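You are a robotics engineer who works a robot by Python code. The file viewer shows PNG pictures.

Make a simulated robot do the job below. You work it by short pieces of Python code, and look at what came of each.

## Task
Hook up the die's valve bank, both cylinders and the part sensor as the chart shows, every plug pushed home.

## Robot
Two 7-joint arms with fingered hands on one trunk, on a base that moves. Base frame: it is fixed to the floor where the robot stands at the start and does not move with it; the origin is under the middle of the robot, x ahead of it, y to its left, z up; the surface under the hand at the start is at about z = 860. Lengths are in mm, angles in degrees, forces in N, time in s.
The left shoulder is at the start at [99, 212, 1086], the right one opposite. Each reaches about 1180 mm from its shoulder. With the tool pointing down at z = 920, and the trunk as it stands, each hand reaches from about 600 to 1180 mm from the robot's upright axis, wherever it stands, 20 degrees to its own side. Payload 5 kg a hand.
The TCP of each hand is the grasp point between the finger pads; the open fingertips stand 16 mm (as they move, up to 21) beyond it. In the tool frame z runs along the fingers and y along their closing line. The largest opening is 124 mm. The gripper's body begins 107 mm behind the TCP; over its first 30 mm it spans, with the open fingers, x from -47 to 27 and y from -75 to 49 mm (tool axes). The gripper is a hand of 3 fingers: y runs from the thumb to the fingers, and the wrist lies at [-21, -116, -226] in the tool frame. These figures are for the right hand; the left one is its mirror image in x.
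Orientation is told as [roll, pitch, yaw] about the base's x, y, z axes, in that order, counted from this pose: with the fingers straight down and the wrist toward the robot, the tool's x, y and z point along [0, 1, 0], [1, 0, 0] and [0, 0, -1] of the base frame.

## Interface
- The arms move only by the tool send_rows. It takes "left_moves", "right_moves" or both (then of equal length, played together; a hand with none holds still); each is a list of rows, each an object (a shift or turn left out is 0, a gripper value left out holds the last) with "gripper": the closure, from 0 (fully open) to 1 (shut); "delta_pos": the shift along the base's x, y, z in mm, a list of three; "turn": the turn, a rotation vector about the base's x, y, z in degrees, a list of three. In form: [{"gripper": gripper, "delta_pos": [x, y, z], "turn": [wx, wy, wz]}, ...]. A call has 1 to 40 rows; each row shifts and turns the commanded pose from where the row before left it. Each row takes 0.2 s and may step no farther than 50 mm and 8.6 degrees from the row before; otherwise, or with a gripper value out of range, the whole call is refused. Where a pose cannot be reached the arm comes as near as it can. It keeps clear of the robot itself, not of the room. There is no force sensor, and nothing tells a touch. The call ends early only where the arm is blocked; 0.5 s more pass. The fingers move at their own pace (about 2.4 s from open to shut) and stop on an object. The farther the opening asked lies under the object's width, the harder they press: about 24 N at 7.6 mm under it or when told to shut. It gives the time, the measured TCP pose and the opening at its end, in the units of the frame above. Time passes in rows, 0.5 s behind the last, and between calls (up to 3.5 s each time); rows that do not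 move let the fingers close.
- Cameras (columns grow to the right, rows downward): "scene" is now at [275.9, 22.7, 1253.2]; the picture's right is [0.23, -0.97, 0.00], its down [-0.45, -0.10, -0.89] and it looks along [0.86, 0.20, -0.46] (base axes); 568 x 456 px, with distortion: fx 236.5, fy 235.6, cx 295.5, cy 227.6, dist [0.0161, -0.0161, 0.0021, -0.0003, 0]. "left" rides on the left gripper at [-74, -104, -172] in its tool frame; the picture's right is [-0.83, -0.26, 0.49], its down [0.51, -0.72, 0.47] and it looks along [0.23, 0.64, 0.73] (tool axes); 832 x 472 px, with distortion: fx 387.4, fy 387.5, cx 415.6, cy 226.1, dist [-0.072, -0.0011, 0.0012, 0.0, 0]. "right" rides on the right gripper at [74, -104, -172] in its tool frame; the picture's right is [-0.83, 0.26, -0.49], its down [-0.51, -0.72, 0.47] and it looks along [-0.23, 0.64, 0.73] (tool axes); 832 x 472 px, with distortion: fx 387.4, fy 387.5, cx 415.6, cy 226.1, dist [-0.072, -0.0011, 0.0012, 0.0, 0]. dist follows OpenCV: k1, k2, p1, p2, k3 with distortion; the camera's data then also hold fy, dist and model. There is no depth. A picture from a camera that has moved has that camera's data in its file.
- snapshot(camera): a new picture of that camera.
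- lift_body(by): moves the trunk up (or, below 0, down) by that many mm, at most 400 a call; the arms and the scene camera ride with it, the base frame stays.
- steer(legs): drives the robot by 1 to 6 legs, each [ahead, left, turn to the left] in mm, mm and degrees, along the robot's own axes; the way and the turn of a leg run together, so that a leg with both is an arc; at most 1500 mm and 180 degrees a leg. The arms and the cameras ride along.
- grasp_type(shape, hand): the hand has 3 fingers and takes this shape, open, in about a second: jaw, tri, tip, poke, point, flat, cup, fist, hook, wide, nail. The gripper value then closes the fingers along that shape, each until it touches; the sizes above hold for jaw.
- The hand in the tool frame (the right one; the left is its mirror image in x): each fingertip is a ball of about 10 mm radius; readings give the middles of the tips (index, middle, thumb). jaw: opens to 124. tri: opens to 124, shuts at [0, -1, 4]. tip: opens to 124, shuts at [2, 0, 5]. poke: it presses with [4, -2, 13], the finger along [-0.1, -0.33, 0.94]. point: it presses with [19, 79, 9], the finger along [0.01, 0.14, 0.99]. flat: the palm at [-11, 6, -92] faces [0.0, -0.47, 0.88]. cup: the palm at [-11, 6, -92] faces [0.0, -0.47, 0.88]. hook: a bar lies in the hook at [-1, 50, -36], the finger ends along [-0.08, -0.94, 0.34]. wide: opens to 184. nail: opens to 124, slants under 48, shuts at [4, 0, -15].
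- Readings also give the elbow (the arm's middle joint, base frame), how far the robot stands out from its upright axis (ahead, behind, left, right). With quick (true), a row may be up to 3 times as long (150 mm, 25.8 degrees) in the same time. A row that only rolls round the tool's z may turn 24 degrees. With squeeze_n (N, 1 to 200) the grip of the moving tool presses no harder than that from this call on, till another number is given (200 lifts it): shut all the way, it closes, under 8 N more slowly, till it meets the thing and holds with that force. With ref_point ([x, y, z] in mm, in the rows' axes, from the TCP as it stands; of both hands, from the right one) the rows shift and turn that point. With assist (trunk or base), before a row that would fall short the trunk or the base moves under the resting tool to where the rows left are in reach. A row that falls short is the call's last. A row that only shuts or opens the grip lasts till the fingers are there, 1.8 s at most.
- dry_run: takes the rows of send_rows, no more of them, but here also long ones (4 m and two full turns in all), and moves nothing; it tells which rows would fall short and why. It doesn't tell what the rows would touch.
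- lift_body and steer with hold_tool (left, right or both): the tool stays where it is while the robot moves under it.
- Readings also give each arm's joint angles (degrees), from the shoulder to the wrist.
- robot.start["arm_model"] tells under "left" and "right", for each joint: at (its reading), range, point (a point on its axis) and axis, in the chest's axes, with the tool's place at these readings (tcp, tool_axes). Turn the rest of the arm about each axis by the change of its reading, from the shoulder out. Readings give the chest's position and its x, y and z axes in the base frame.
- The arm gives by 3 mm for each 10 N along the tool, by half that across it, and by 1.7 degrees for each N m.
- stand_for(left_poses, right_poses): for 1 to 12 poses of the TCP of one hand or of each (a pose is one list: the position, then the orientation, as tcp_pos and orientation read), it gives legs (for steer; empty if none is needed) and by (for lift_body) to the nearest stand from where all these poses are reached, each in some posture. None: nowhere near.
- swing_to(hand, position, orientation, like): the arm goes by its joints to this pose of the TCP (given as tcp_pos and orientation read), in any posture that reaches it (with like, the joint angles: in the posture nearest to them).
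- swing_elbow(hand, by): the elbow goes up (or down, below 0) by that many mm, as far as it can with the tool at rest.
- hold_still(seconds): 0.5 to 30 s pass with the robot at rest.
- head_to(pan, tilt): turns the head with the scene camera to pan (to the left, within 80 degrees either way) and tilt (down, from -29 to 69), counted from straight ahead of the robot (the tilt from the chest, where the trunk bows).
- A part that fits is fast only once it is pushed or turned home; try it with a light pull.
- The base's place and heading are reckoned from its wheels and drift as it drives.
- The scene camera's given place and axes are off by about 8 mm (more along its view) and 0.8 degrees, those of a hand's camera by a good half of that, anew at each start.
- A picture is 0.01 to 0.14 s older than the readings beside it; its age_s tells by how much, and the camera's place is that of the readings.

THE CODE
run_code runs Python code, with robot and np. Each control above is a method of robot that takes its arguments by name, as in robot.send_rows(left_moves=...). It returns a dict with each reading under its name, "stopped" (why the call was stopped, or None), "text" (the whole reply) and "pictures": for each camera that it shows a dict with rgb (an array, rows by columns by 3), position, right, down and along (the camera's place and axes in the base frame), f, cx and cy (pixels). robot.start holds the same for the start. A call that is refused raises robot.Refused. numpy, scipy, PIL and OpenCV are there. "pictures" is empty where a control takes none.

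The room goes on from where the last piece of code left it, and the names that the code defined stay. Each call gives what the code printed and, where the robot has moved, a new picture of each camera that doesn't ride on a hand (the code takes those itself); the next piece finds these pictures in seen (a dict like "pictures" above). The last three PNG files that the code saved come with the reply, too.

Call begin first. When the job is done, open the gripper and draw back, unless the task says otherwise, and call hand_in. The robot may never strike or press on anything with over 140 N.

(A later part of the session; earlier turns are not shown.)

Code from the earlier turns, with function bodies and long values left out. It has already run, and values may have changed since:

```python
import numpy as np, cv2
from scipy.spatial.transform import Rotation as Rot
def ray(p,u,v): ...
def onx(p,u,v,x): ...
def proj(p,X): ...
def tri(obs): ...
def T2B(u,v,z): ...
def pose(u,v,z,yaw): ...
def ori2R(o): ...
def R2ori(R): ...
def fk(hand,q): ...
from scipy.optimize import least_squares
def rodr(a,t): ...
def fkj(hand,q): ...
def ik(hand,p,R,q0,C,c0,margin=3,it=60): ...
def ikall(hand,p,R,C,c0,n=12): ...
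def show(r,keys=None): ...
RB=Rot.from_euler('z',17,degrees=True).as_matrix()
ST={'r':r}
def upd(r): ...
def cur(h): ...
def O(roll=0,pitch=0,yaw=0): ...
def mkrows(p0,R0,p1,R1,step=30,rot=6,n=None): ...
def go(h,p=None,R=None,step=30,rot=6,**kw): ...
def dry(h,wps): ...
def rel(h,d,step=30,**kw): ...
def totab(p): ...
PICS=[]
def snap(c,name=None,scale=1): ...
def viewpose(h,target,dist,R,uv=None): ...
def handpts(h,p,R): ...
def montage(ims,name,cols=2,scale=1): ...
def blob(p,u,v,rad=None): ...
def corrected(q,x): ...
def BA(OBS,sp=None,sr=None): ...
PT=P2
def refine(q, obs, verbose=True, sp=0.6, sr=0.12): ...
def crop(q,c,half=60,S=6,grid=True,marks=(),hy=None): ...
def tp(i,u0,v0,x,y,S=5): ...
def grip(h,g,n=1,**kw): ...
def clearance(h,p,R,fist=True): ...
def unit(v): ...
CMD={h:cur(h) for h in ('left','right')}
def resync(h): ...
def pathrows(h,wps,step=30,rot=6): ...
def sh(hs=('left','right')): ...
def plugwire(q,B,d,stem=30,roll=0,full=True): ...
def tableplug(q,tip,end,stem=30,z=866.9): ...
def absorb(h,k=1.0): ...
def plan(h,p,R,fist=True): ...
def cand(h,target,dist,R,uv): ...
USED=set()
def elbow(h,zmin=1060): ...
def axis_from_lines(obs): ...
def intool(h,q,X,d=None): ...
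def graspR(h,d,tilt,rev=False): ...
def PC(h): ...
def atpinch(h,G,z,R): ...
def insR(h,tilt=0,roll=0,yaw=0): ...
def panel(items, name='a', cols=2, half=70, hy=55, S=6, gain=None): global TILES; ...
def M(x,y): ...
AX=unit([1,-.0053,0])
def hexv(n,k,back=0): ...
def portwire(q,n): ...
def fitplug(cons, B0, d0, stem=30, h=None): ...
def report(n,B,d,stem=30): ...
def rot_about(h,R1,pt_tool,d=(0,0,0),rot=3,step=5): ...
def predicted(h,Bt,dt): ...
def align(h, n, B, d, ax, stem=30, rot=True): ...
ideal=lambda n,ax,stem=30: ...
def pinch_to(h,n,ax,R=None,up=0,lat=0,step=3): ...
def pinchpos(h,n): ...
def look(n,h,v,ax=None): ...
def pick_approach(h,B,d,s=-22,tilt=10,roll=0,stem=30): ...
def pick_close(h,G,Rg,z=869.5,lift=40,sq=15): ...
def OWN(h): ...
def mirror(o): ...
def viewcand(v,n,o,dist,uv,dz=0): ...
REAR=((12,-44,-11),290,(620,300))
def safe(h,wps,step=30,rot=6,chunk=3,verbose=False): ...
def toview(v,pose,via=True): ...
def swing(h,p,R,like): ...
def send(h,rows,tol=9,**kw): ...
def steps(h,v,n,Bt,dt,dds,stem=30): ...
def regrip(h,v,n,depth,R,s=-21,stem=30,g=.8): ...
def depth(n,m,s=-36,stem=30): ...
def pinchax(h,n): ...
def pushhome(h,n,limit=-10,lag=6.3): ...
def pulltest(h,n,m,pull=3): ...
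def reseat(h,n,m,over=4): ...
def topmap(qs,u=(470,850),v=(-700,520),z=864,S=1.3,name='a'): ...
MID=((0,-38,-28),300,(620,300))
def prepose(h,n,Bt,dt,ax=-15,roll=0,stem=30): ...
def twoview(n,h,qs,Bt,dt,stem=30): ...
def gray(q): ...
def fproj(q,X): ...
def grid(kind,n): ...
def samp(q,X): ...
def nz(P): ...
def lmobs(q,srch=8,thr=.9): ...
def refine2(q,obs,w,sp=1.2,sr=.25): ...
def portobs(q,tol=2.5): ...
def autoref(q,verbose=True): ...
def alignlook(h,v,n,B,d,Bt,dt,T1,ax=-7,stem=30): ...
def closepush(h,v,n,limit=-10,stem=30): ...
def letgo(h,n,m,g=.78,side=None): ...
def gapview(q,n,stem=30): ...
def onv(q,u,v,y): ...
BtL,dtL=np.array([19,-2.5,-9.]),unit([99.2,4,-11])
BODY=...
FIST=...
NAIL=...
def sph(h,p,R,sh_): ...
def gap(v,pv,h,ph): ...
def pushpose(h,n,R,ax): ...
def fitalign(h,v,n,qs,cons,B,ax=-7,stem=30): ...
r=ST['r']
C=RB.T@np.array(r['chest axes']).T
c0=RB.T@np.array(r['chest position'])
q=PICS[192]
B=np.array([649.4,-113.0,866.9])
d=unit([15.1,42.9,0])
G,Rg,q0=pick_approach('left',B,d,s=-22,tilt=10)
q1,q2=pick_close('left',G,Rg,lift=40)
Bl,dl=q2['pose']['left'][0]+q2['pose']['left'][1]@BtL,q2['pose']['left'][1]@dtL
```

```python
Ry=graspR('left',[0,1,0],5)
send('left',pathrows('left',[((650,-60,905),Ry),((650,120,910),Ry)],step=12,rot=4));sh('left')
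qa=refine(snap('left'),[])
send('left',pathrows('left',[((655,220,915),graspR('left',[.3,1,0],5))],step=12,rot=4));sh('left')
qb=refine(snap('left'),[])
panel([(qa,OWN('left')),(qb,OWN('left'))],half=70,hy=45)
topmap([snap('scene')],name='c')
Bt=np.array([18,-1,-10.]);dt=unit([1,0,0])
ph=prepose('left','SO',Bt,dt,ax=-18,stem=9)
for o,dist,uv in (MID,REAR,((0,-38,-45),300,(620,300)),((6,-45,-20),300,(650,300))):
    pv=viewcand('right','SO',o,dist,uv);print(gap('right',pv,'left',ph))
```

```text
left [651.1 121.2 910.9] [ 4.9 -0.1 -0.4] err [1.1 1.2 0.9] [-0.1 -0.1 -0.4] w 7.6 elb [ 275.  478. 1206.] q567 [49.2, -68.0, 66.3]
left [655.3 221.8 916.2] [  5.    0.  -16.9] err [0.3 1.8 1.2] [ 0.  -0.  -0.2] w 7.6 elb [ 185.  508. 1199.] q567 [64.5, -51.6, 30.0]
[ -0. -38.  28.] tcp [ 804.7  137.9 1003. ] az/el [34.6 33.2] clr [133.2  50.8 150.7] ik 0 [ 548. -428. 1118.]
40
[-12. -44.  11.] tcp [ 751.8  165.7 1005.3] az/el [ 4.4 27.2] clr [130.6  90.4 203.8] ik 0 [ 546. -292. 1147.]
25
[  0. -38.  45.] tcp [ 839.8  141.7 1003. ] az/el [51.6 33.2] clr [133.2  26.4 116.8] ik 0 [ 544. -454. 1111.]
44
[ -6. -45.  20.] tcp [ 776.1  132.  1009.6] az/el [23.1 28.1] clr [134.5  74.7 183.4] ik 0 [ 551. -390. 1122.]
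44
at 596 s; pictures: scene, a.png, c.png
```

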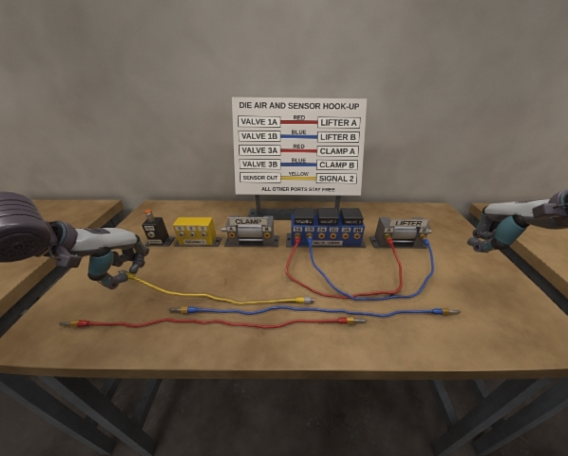

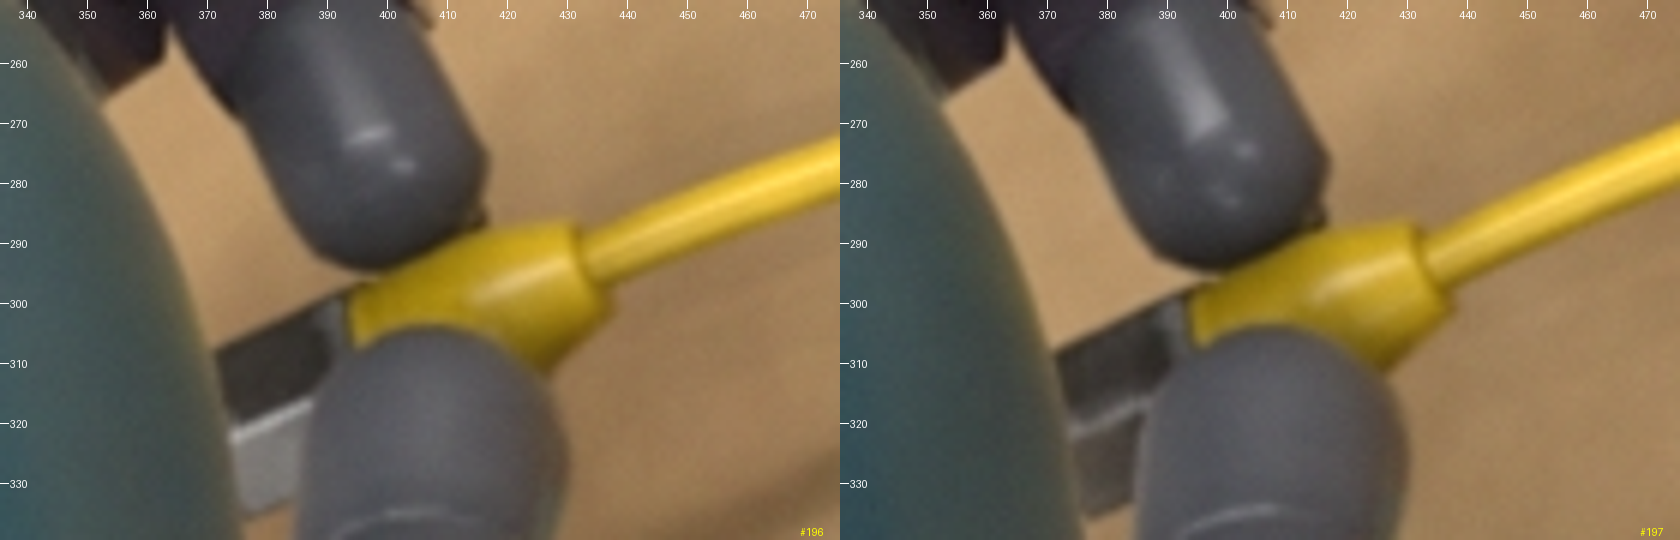

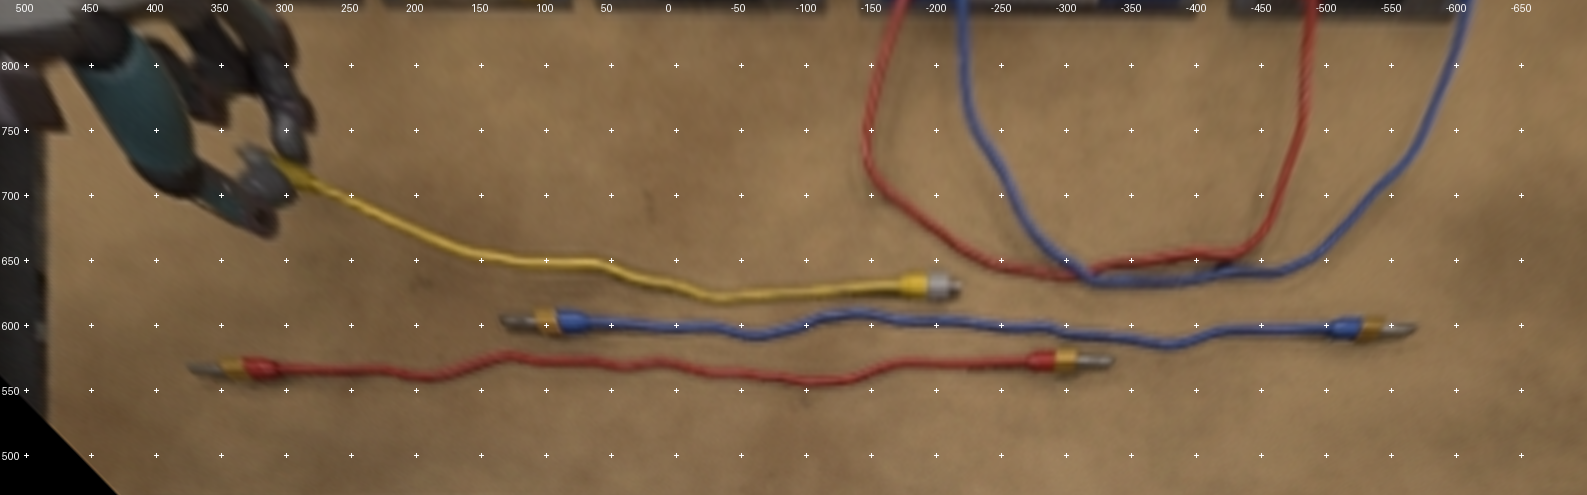

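```python
h,v,n='left','right','SO'
p,R=prepose(h,n,Bt,dt,ax=-20,stem=9);print(p,R2ori(R))
wps=[((690,305,920),graspR(h,[.7,1,0],5)),((745,300,922),graspR(h,[1,.5,0],3)),(p-[15,-5,-8],R),(p,R)]
r=dry(h,wps)
```

```text
[785.4 256.4 899.2] [  0.    0.  -90.3]
every row is in reach
left fingertips at the last pose, as now bent (base frame): [[674.0, 463.0, 914.0], [688.0, 483.0, 971.0], [668.0, 490.0, 916.0]]
at 596 s; pictures: scene
```

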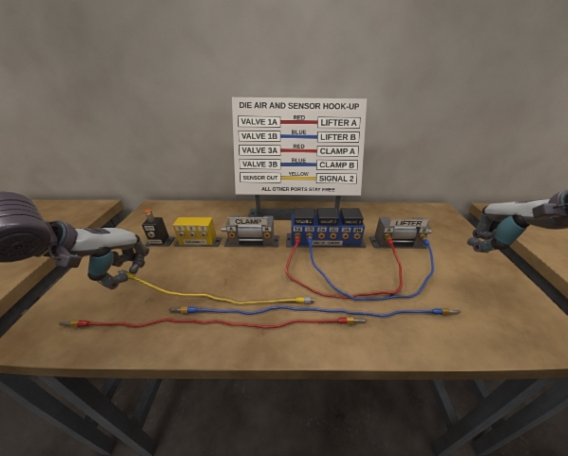

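```python
send(h,pathrows(h,wps,step=10,rot=3.5));sh(h)
pm=viewcand(v,n,(0,-38,-45),300,(620,300));pr=viewcand(v,n,(10,-44,-14),300,(630,300))
print(gap(v,pr,h,CMD[h]),gap(v,pm,h,CMD[h]))
safe(v,[((690,-350,1040),O(0,-20,8)),((720,-50,1030),O(-6,-38,14))],verbose=True)
a2=toview(v,pr,False);a1=toview(v,pm,False);sh()
B,d=twoview(n,h,(a1,a2),Bt,dt,stem=9)
```

```text
left [786.9 256.2 899.5] [ -0.3  -0.1 -90.3] err [ 1.5 -0.2  0.3] [-0.1  0.3  0. ] w 7.7 elb [ 373.  418. 1188.] q567 [130.4, -77.4, -86.8]
[  0. -38.  45.] tcp [ 839.8  141.7 1003. ] az/el [51.6 33.2] clr [133.2  26.4 116.8] ik 0 [ 544. -454. 1115.]
[-10. -44.  14.] tcp [ 753.1  153.1 1010.7] az/el [10.6 28. ] clr [136.1  92.6 204.8] ik 0 [ 551. -326. 1148.]
34 44
elbow z [1198, 1190, 1186, 1178, 1166, 1158, 1143]
elbow z [1135, 1130, 1118]
pic 199 lm 55 ['S1', 'S2', 'S3', 'SO'] corr [-0.01, -0.33, -0.01, 0.08, -0.06, -0.08]
elbow z [1122, 1141, 1151]
pic 200 lm 18 ['S1', 'S2'] corr [-0.77, 0.04, -0.68, -0.05, 0.04, 0.03]
left [786.7 258.5 898.9] [ -0.2  -0.1 -90.8] err [ 1.3  2.1 -0.3] [-0.1  0.2 -0.5] w 7.6 elb [ 374.  418. 1194.] q567 [131.9, -77.1, -87.7]
right [ 841.3  140.8 1001.8] [ -0.2 -38.   45. ] err [ 1.5 -0.9 -1.2] [-0.1 -0.1 -0.1] w 0.0 elb [ 552. -451. 1154.] q567 [15.2, -32.2, 75.6]
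tip-port: ax -18.6 lat 1.87 up -0.38 | yaw -0.5 pitch -0.2
at 618 s; pictures: scene, a.png
```

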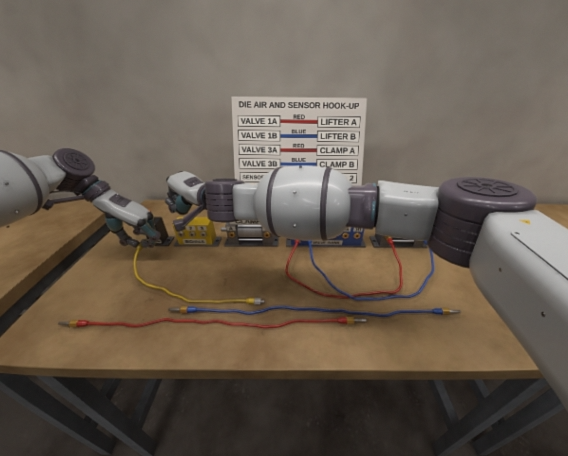

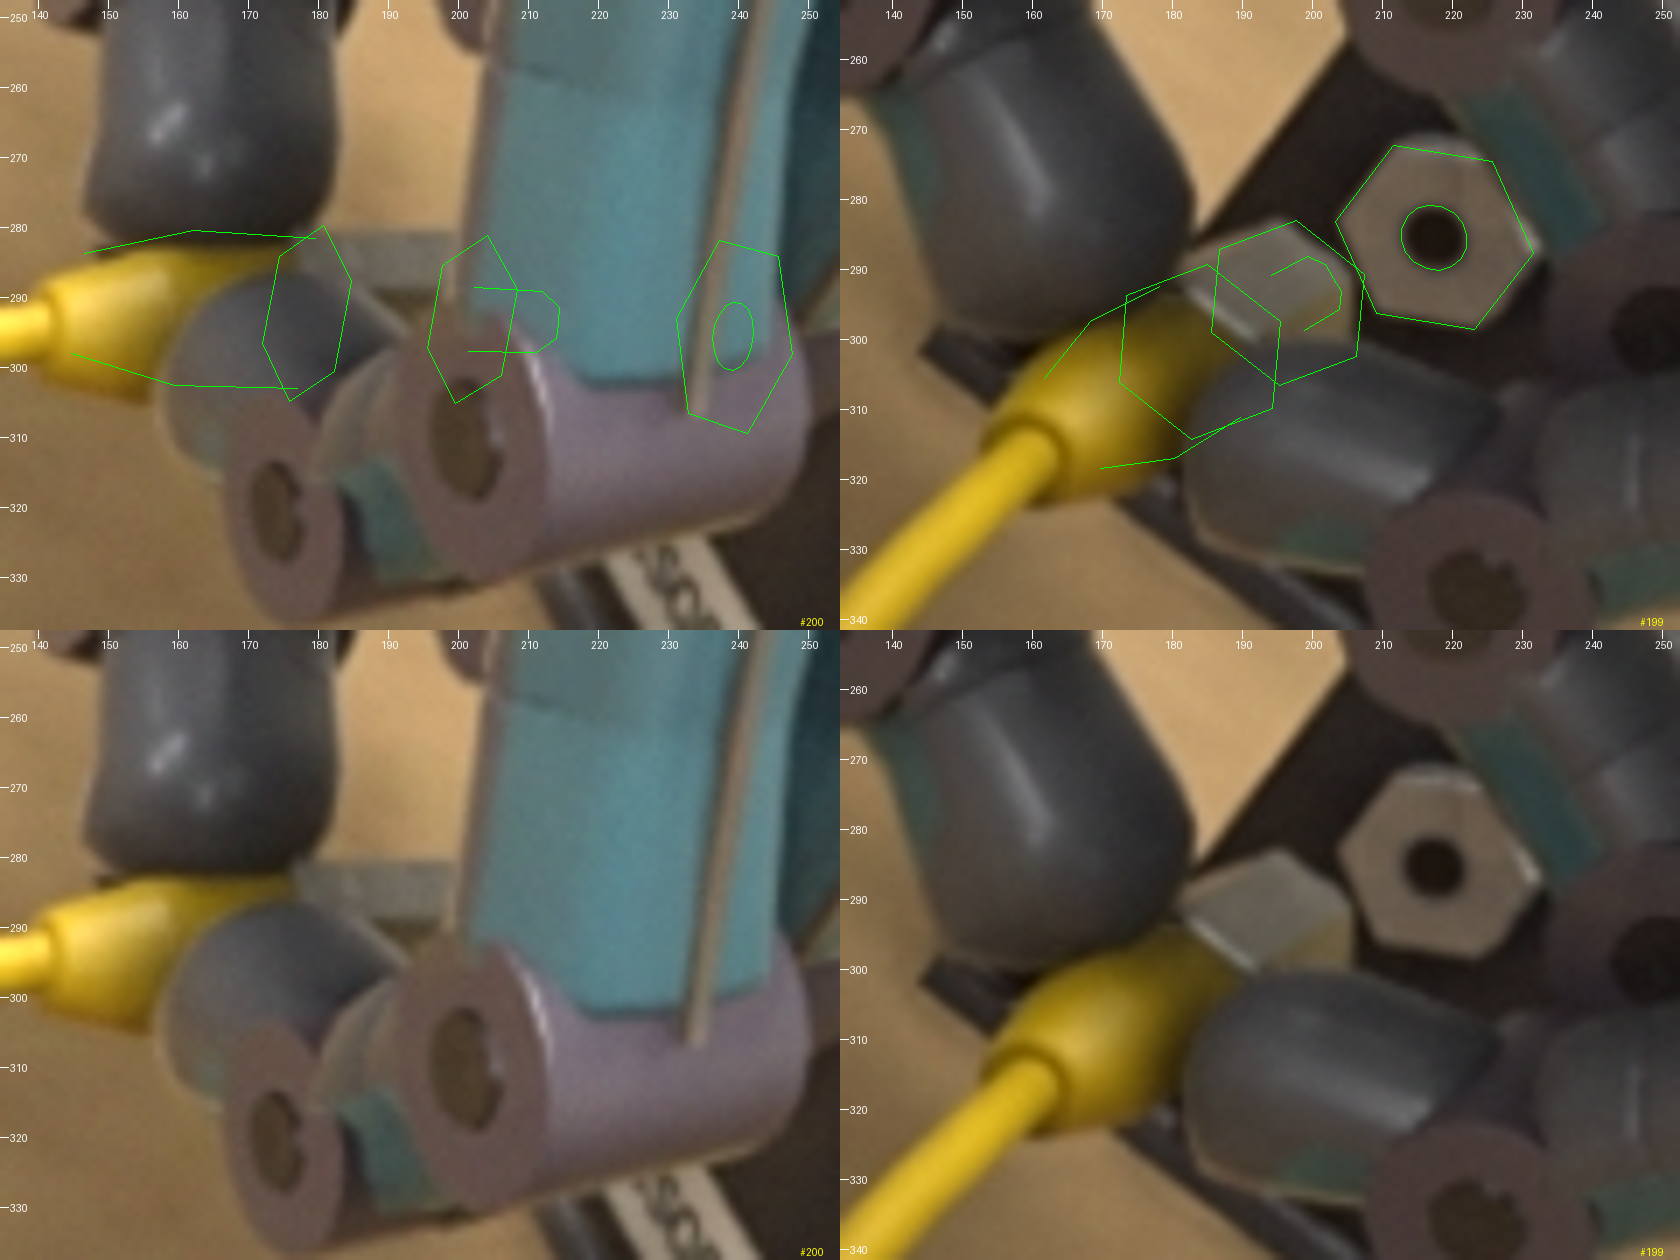

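```python
def fithex(cons,B0,d0=(1,0,0),roll0=0,r=8.1):
    def geo(x):
        d=unit(np.array(d0,float)+[0,x[3],x[4]]);e1=unit(np.cross([0,0,1],d));return x[:3],d,e1,np.cross(d,e1)
    def f(x):
        B,d,e1,e2=geo(x);res=[]
        for c in cons:
            k,(q,u,v)=c[:2];w=c[2] if len(c)>2 else 1
            o,r_=ray(q,u,v);nn=unit(np.cross(d,r_))
            off=lambda a:x[6]*(e1*np.cos(np.radians(a+x[5]))+e2*np.sin(np.radians(a+x[5])))
            if k=='ax':res.append(w*((B-o)@nn))
            elif isinstance(k,tuple) and k[0]=='ed':res.append(w*((B+off(k[1])-o)@nn))
            elif isinstance(k,tuple) and k[0]=='e':res.append(w*(abs((B-o)@nn)-k[1]))
            else:
                X=(B+d*k[1]+off(k[2]) if isinstance(k,tuple) else B+d*k)-o
                e=X-(X@r_)*r_;res+=[w*(e@nn),.6*w*(e@np.cross(nn,r_))]
        return np.r_[res,(x[:3]-B0)*.01,x[3:5]*.1,(x[5]-roll0)*.002,(x[6]-r)*1.5]
    s=least_squares(f,np.r_[B0,0,0,roll0,r]);B,d,_,_=geo(s.x)
    print('res',np.round(s.fun[:-7],1).tolist(),'roll %.1f r %.2f'%(s.x[5],s.x[6]));return B,d,s.x[5]
cons=[(('v',-16,60),M(1183,903)),(('v',-16,120),M(1253,968)),(('v',0,60),M(1278,850)),(('v',0,120),M(1350,915)),(-36,M(1025,1082)),
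      (('ed',60),M(380,862)),(('ed',120),M(400,921)),(-36,M(60,963))]
B1,d1,ro=fithex(cons,B);report(n,B1,d1,9)
for o,dist,uv in (((10,-22,-14),300,(630,300)),((5,-20,-25),300,(630,300)),((0,-25,-30),300,(630,300)),((15,-25,-20),310,(630,300))):
    pv=viewcand(v,n,o,dist,uv);print(gap(v,pv,h,CMD[h]))
panel([(q,B1-5*d1,plugwire(q,B1,d1,9,ro)+portwire(q,n)) for q in (a1,a2)],half=60,hy=45,S=7)
```

```text
res [-0.2, 0.2, -0.0, 0.0, -0.2, -0.3, 0.5, -0.2, -0.0, -0.1, -0.1, -0.3, 0.2, 0.2] roll 3.0 r 8.30
tip-port: ax -18.7 lat 2.82 up 0.00 | yaw -1.5 pitch 6.1
[-10. -22.  14.] tcp [ 795.7  163.7 1033.2] az/el [ 9.4 49.9] clr [173.8  80.7 162. ] ik 0 [ 551. -304. 1227.]
35
[ -5. -20.  25.] tcp [ 824.8  155.9 1026.7] az/el [27.9 52. ] clr [169.   66.8 131.2] ik 0 [ 555. -353. 1249.]
41
[ -0. -25.  30.] tcp [ 833.2  145.7 1015.6] az/el [39.5 46.5] clr [154.8  50.1 121.8] ik 0 [ 558. -398. 1222.]
46
[-15. -25.  20.] tcp [ 785.9  169.3 1044.8] az/el [ 8.8 46.3] clr [182.9  95.7 180. ] ik 0 [ 550. -304. 1236.]
40
at 618 s; pictures: a.png
```

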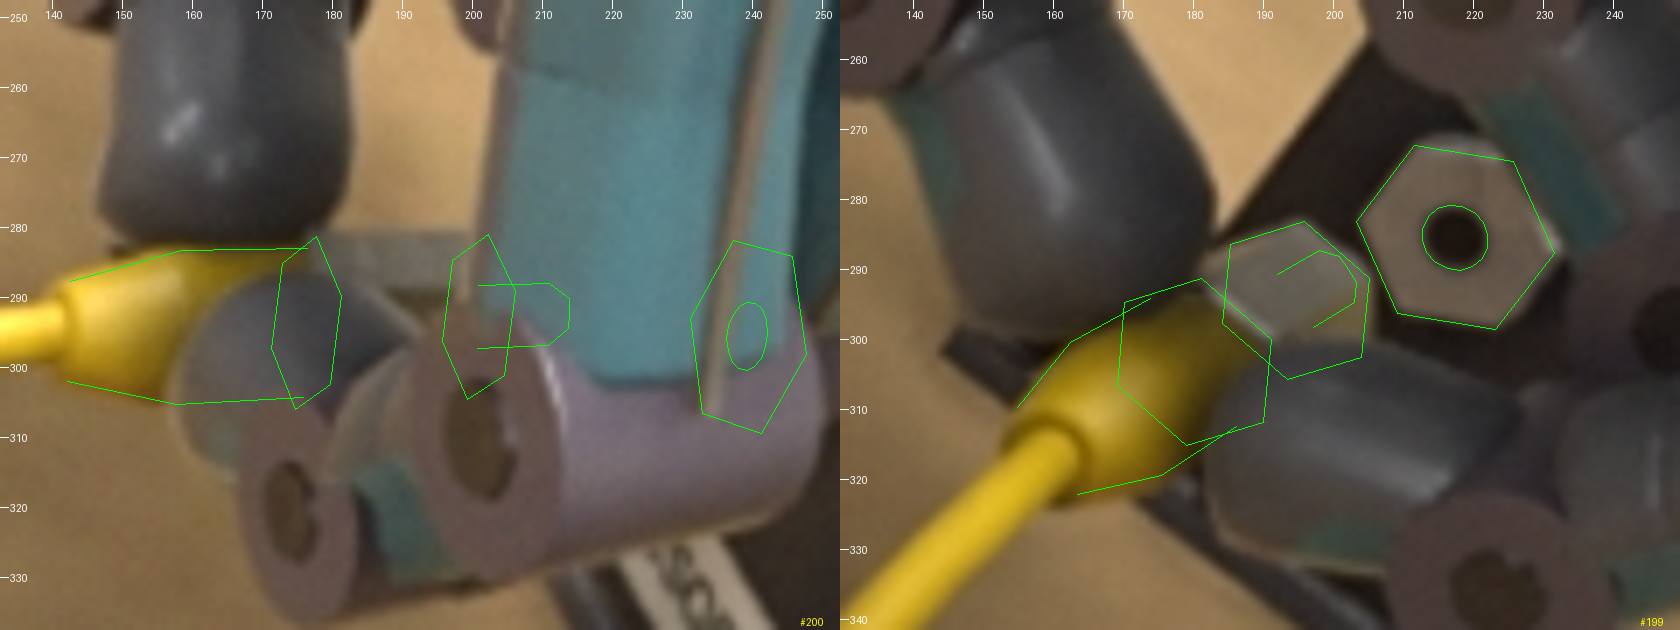

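```python
a3=toview(v,viewcand(v,n,(10,-22,-14),300,(630,300)),False)
panel([(q,PT[n]+[-15,-10,25],plugwire(q,B1,d1,9,ro)+portwire(q,n)) for q in (a1,a2,a3)]+[(a3,PT[n]+[-15,-10,25])],half=105,hy=85,S=4)
```

```text
[-10. -22.  14.] tcp [ 795.7  163.7 1033.2] az/el [ 9.4 49.9] clr [173.8  80.7 162. ] ik 0 [ 551. -304. 1227.]
elbow z [1189, 1209, 1216]
pic 201 lm 46 ['S1', 'S2', 'S3'] corr [-2.29, -0.25, -1.66, -0.03, 0.12, -0.05]
at 622 s; pictures: scene, a.png
```

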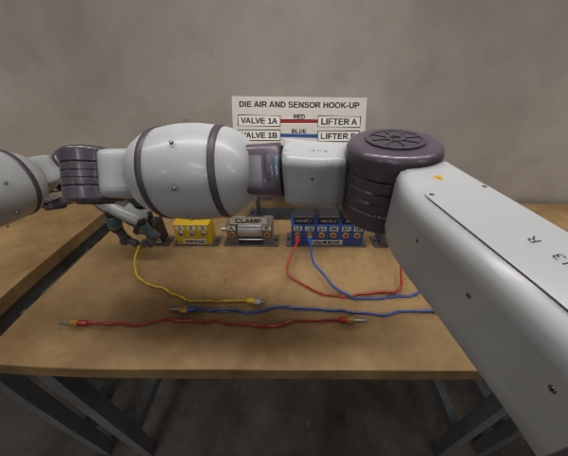

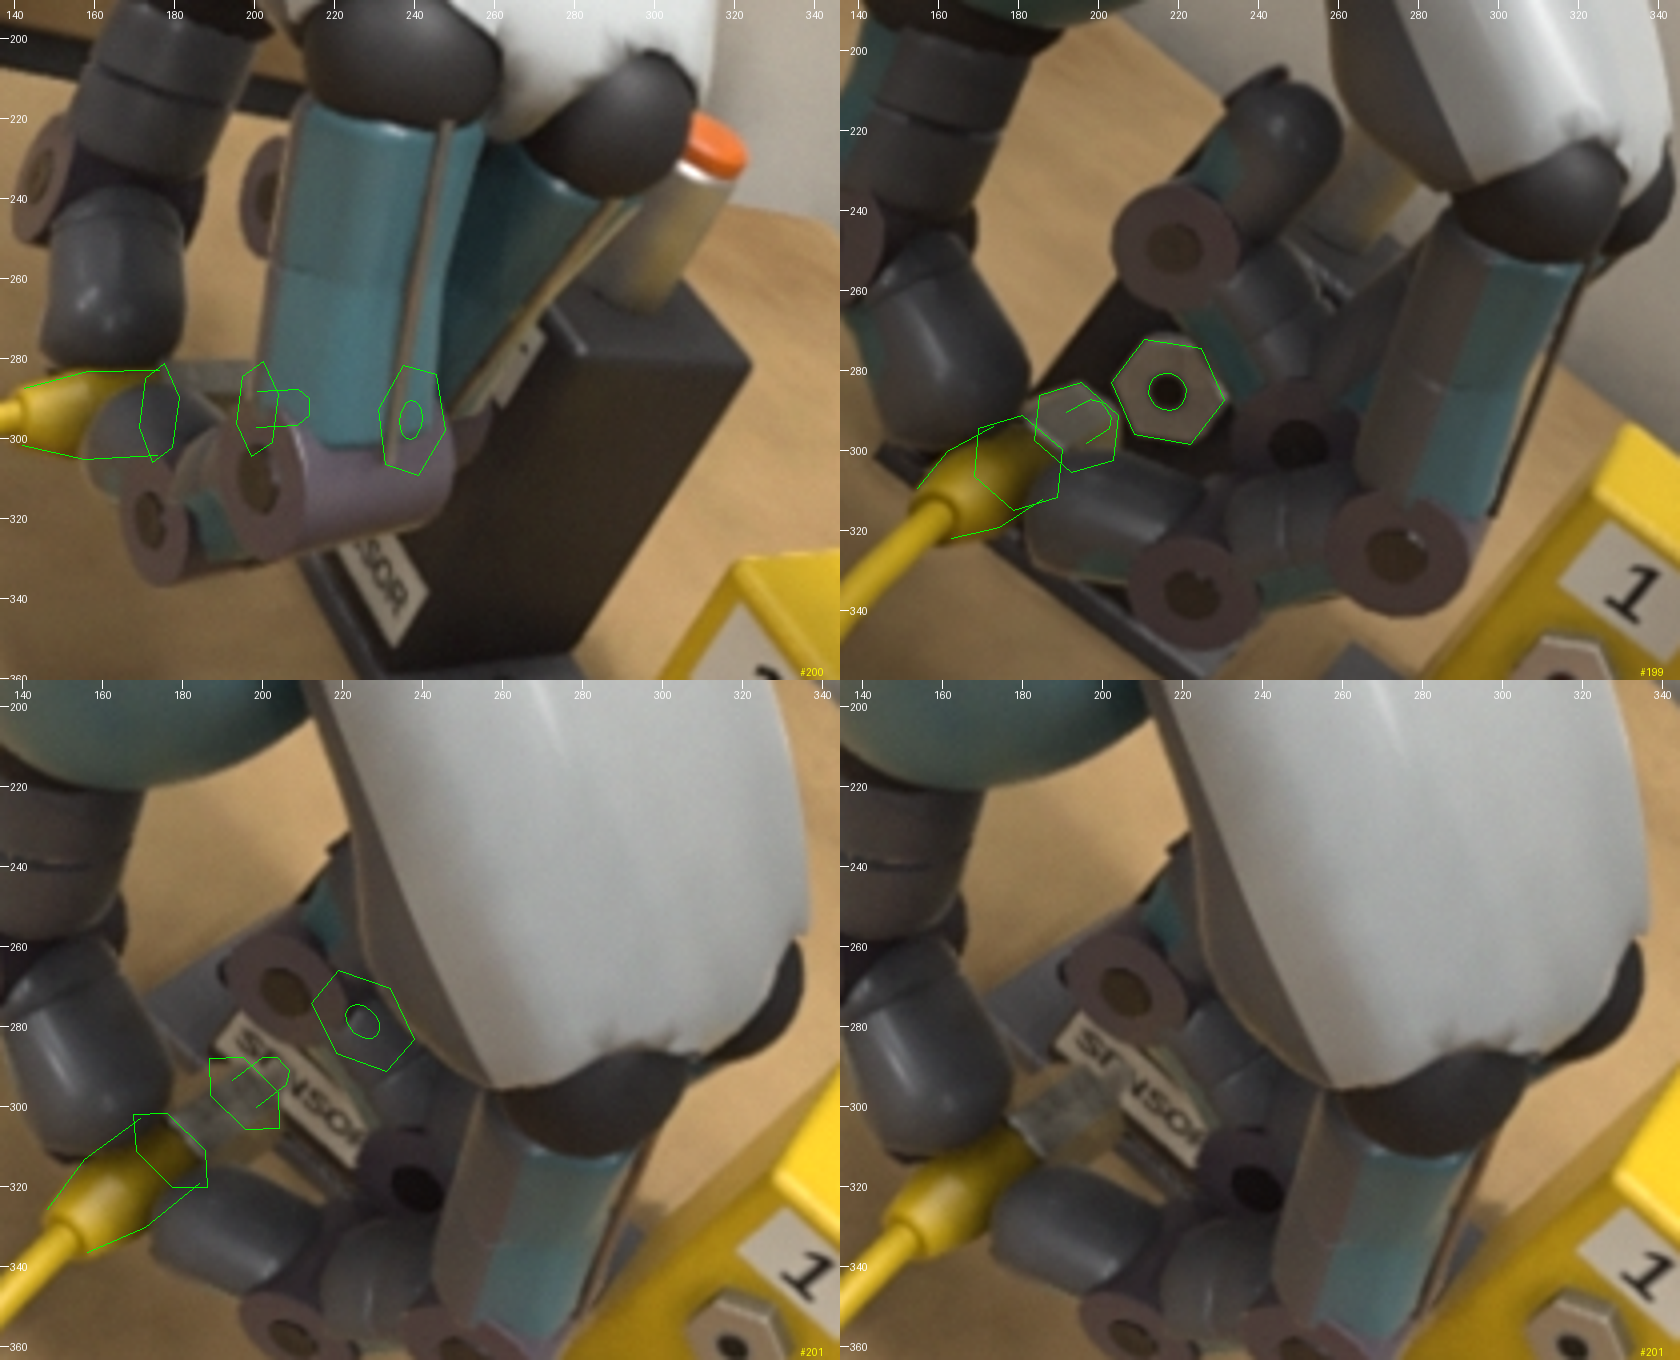

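```python
for nm,obs in (('PIP',[M(1298,440),M(418,1188)]),('DIP',[M(1175,245),M(288,987)]),('idxPIP',[M(1395,555),M(256,482)]),('idxDIP',[M(1192,595),M(150,520),M(290,1338)]),('sensTR',[M(585,352)]),('cap',[M(720,138)])):
    if len(obs)>1:
        X=tri(obs);X=X[0] if isinstance(X,tuple) else X
        print(nm,X-PT[n],'tool',intool(h,a2,X),'rel B',X-B1)
    else: print(nm,onx(*obs[0],838)-PT[n],onv(*obs[0],PT[n][1]-(19.5 if nm=='sensTR' else 0))-PT[n])
print(ST['r']['left_fingertips'])
```

```text
PIP [-43.6 -28.3  28.3] tool [  2.4  29.7 -38.6] rel B [-15.9 -31.5  29.3]
DIP [-42.5   5.   40.5] tool [  3.   -3.6 -50.8] rel B [-14.8   1.8  41.4]
idxPIP [-62.4 -51.   31.7] tool [-16.   52.6 -41.9] rel B [-34.7 -54.2  32.7]
idxDIP [-60.1 -30.9   6.7] tool [-14.   32.5 -16.9] rel B [-32.5 -34.1   7.7]
sensTR [  5.6 -23.   34.5] [  9.2 -19.5  31.9]
cap [  5.6 -24.1  80.1] [30.7  0.  68.7]
[[-5.9, 11.7, -14.0], [12.9, -3.1, -71.3], [-3.1, -15.8, -16.1]]
at 622 s; pictures: none, as the robot has not moved
```

```python
for q in (a2,a1,a3): print(q['id'],q['pose'][h][0],R2ori(q['pose'][h][1]))
def rebase(m,h,ref):
    # express a click as if the held plug had the pose it has in picture ref
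    q,u,v_=m;p,R=q['pose'][h];p0,R0=ref['pose'][h];T=R0@R.T;q2=dict(q)
    q2['position']=p0+T@(q['position']-p)
    for k in('right','down','along'):q2[k]=T@q[k]
    return q2,u,v_
cons2=[(c[0],rebase(c[1],h,a3)) for c in cons]+[(-36,M(918,1228)),(('v',-16,60),M(1005,1120)),(('v',-16,120),M(1040,1155))]
B1,d1,ro=fithex(cons2,B1);report(n,B1,d1,9);Bt,dt=intool(h,a3,B1,d1);print(Bt,dt*100)
a2=toview(v,pr,False)
B,d=predicted(h,Bt,dt);report(n,B,d,9)
align(h,n,B,d,-5,9,rot=False);sh(h)
a4=autoref(snap(v));B,d=predicted(h,Bt,dt);report(n,B,d,9)
panel([(a4,PT[n]-[15,0,0],plugwire(a4,B,d,9,ro)+portwire(a4,n)),(a4,PT[n]-[15,0,0])],half=45,hy=40,S=9)
```

```text
199 [786.7 258.5 898.9] [ -0.2  -0.1 -90.8]
200 [786.7 258.5 898.9] [ -0.2  -0.1 -90.8]
201 [785.8 258.  900. ] [ -0.2  -0.1 -90.8]
res [-0.3, 0.2, 0.0, 0.1, -0.2, -0.2, 0.6, -0.2, -0.1, -0.2, -0.2, -0.2, 0.2, 0.2, 0.2, 0.9, 0.3, -0.5, -0.4, -0.6] roll 2.7 r 8.16
tip-port: ax -19.9 lat 2.40 up 1.18 | yaw -1.1 pitch 5.9
[17.8 -2.1 -9.5] [ 99.4   1.1 -10.6]
elbow z [1148, 1120]
pic 202 lm 56 ['S1', 'S2', 'S3', 'SO'] corr [-0.14, 0.16, 0.28, 0.1, -0.03, -0.01]
tip-port: ax -19.7 lat 2.25 up 1.18 | yaw -1.1 pitch 5.9
left [801.6 255.6 897. ] [ -0.2  -0.2 -90.7] err [ 1.5  1.6 -1. ] [-0.2  0.2 -0.4] w 6.6 elb [ 388.  408. 1187.] q567 [132.0, -78.1, -88.3]
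pic 203 lm 55 ['S1', 'S2', 'S3', 'SO'] corr [-0.4, -0.1, 0.44, 0.03, 0.01, -0.05]
tip-port: ax -4.1 lat 0.13 up -1.83 | yaw -1.0 pitch 5.9
at 627 s; pictures: scene, a.png
```

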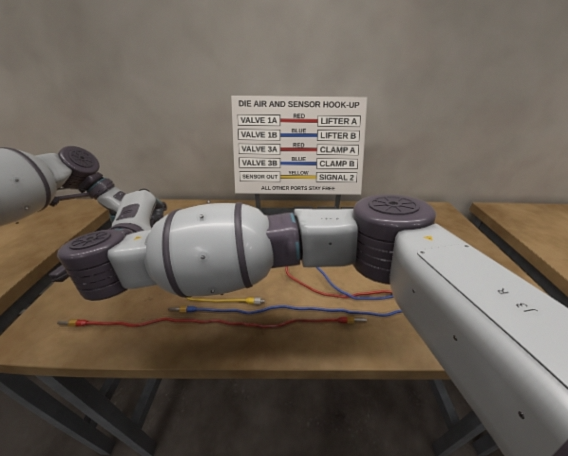

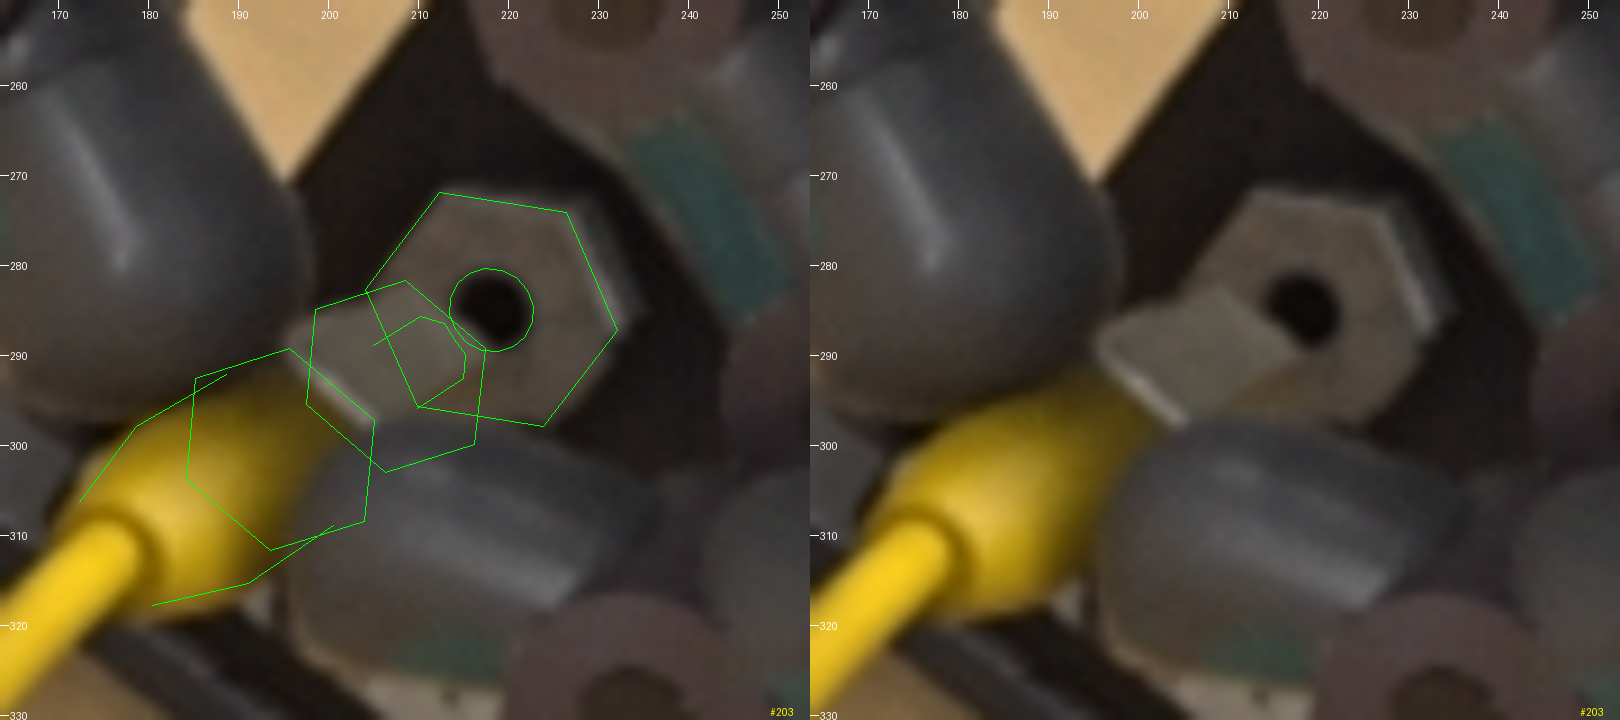

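```python
rel(h,[0,0,2.1],step=2)
B,d=predicted(h,Bt,dt);report(n,B,d,9)
T=B+d*9-PT[n]
if abs(T[2]-.3)>.5 or abs(T[1])>.5:
    rel(h,[0,-T[1]*.8,(.3-T[2])*.8],step=2);B,d=predicted(h,Bt,dt);report(n,B,d,9)
USED.add(n)
def stepsY(h,v,n,Bt,dt,dds,ro,stem=9):
    L=[]
    for dd in dds:
        if np.ndim(dd)==0:dd=AX*dd
        if np.linalg.norm(dd)>0:rel(h,dd,step=1.5)
        a=autoref(snap(v),False);b=refine(snap(h),[]);B,d=predicted(h,Bt,dt);report(n,B,d,stem);print('  err',cur(h)[0]-CMD[h][0],'w',ST['r'][h+'_gripper_width'])
        L+=[(a,PT[n]-[15,0,0],plugwire(a,B,d,stem,ro)+portwire(a,n)),(a,PT[n]-[15,0,0]),(b,OWN(h))]
    panel(L,half=40,hy=32,S=7,cols=3)
stepsY(h,v,n,Bt,dt,(0,4,3),ro)
```

```text
tip-port: ax -4.2 lat 1.14 up 1.28 | yaw -1.1 pitch 5.9
tip-port: ax -4.7 lat -1.00 up 0.88 | yaw -1.1 pitch 5.9
tip-port: ax -4.7 lat -1.00 up 0.88 | yaw -1.1 pitch 5.9
  err [0.8 1.4 0.4] w 6.6
tip-port: ax -1.5 lat -0.47 up 0.07 | yaw -1.1 pitch 5.9
  err [ 0.   1.9 -0.4] w 6.6
tip-port: ax 2.6 lat -1.39 up 0.23 | yaw -1.1 pitch 5.8
  err [ 1.1  1.  -0.2] w 6.3
at 629 s; pictures: scene, a.png
```

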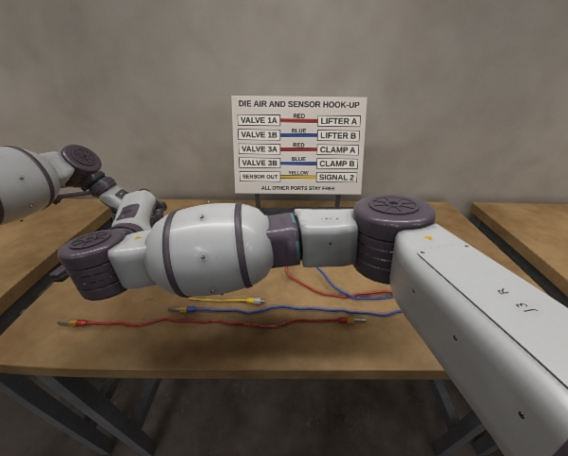

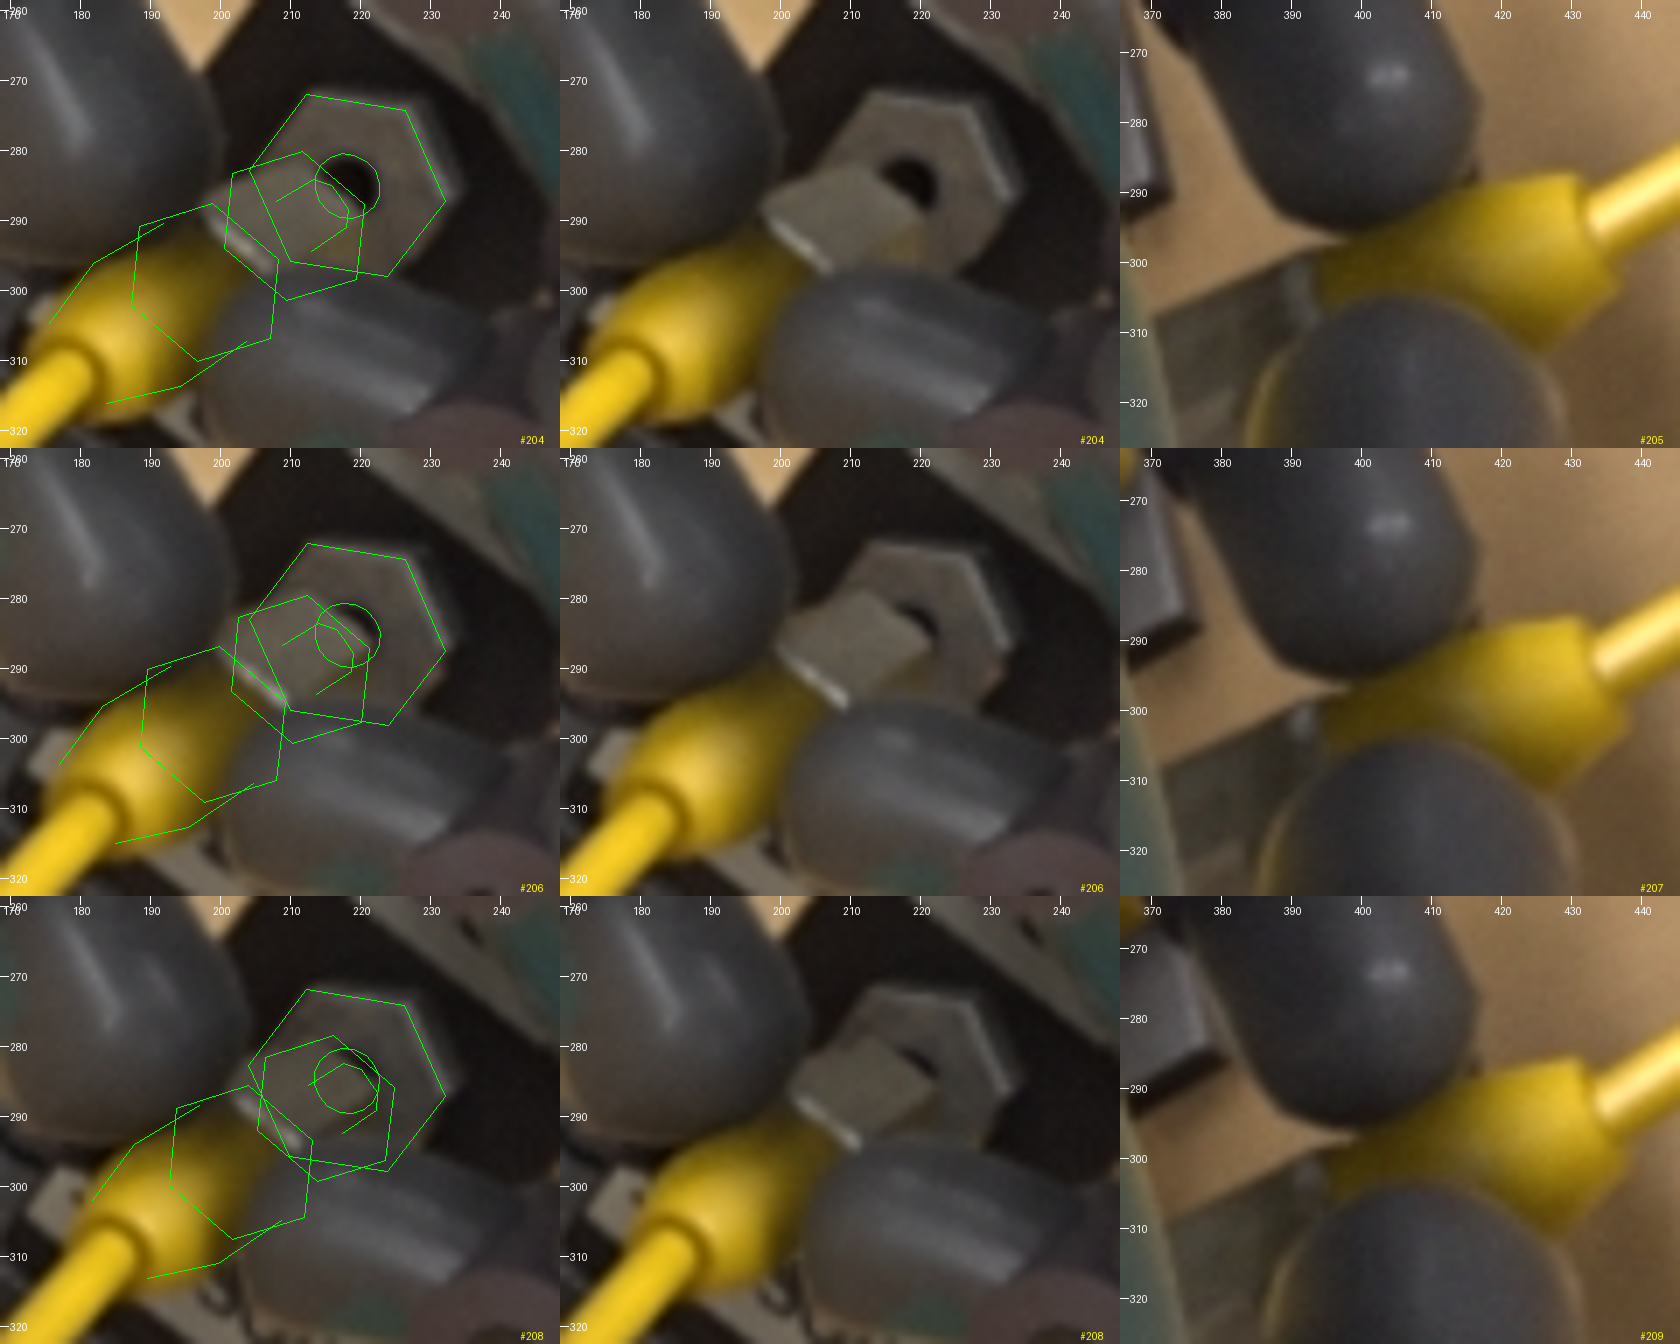

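```python
grip(h,1,1,squeeze_n=25)
stepsY(h,v,n,Bt,dt,([3,.3,.3],[2.5,0,.3],2),ro)
```

```text
tip-port: ax 4.4 lat 1.44 up 0.38 | yaw -1.0 pitch 5.9
  err [-0.1  3.5 -0.4] w 5.2
tip-port: ax 6.3 lat 0.81 up 1.22 | yaw -0.9 pitch 6.0
  err [-0.6  2.8  0.1] w 4.2
tip-port: ax 7.7 lat 1.64 up 3.32 | yaw -0.9 pitch 6.0
  err [-1.2  3.6  2.2] w 4.2
at 633 s; pictures: scene, a.png
```

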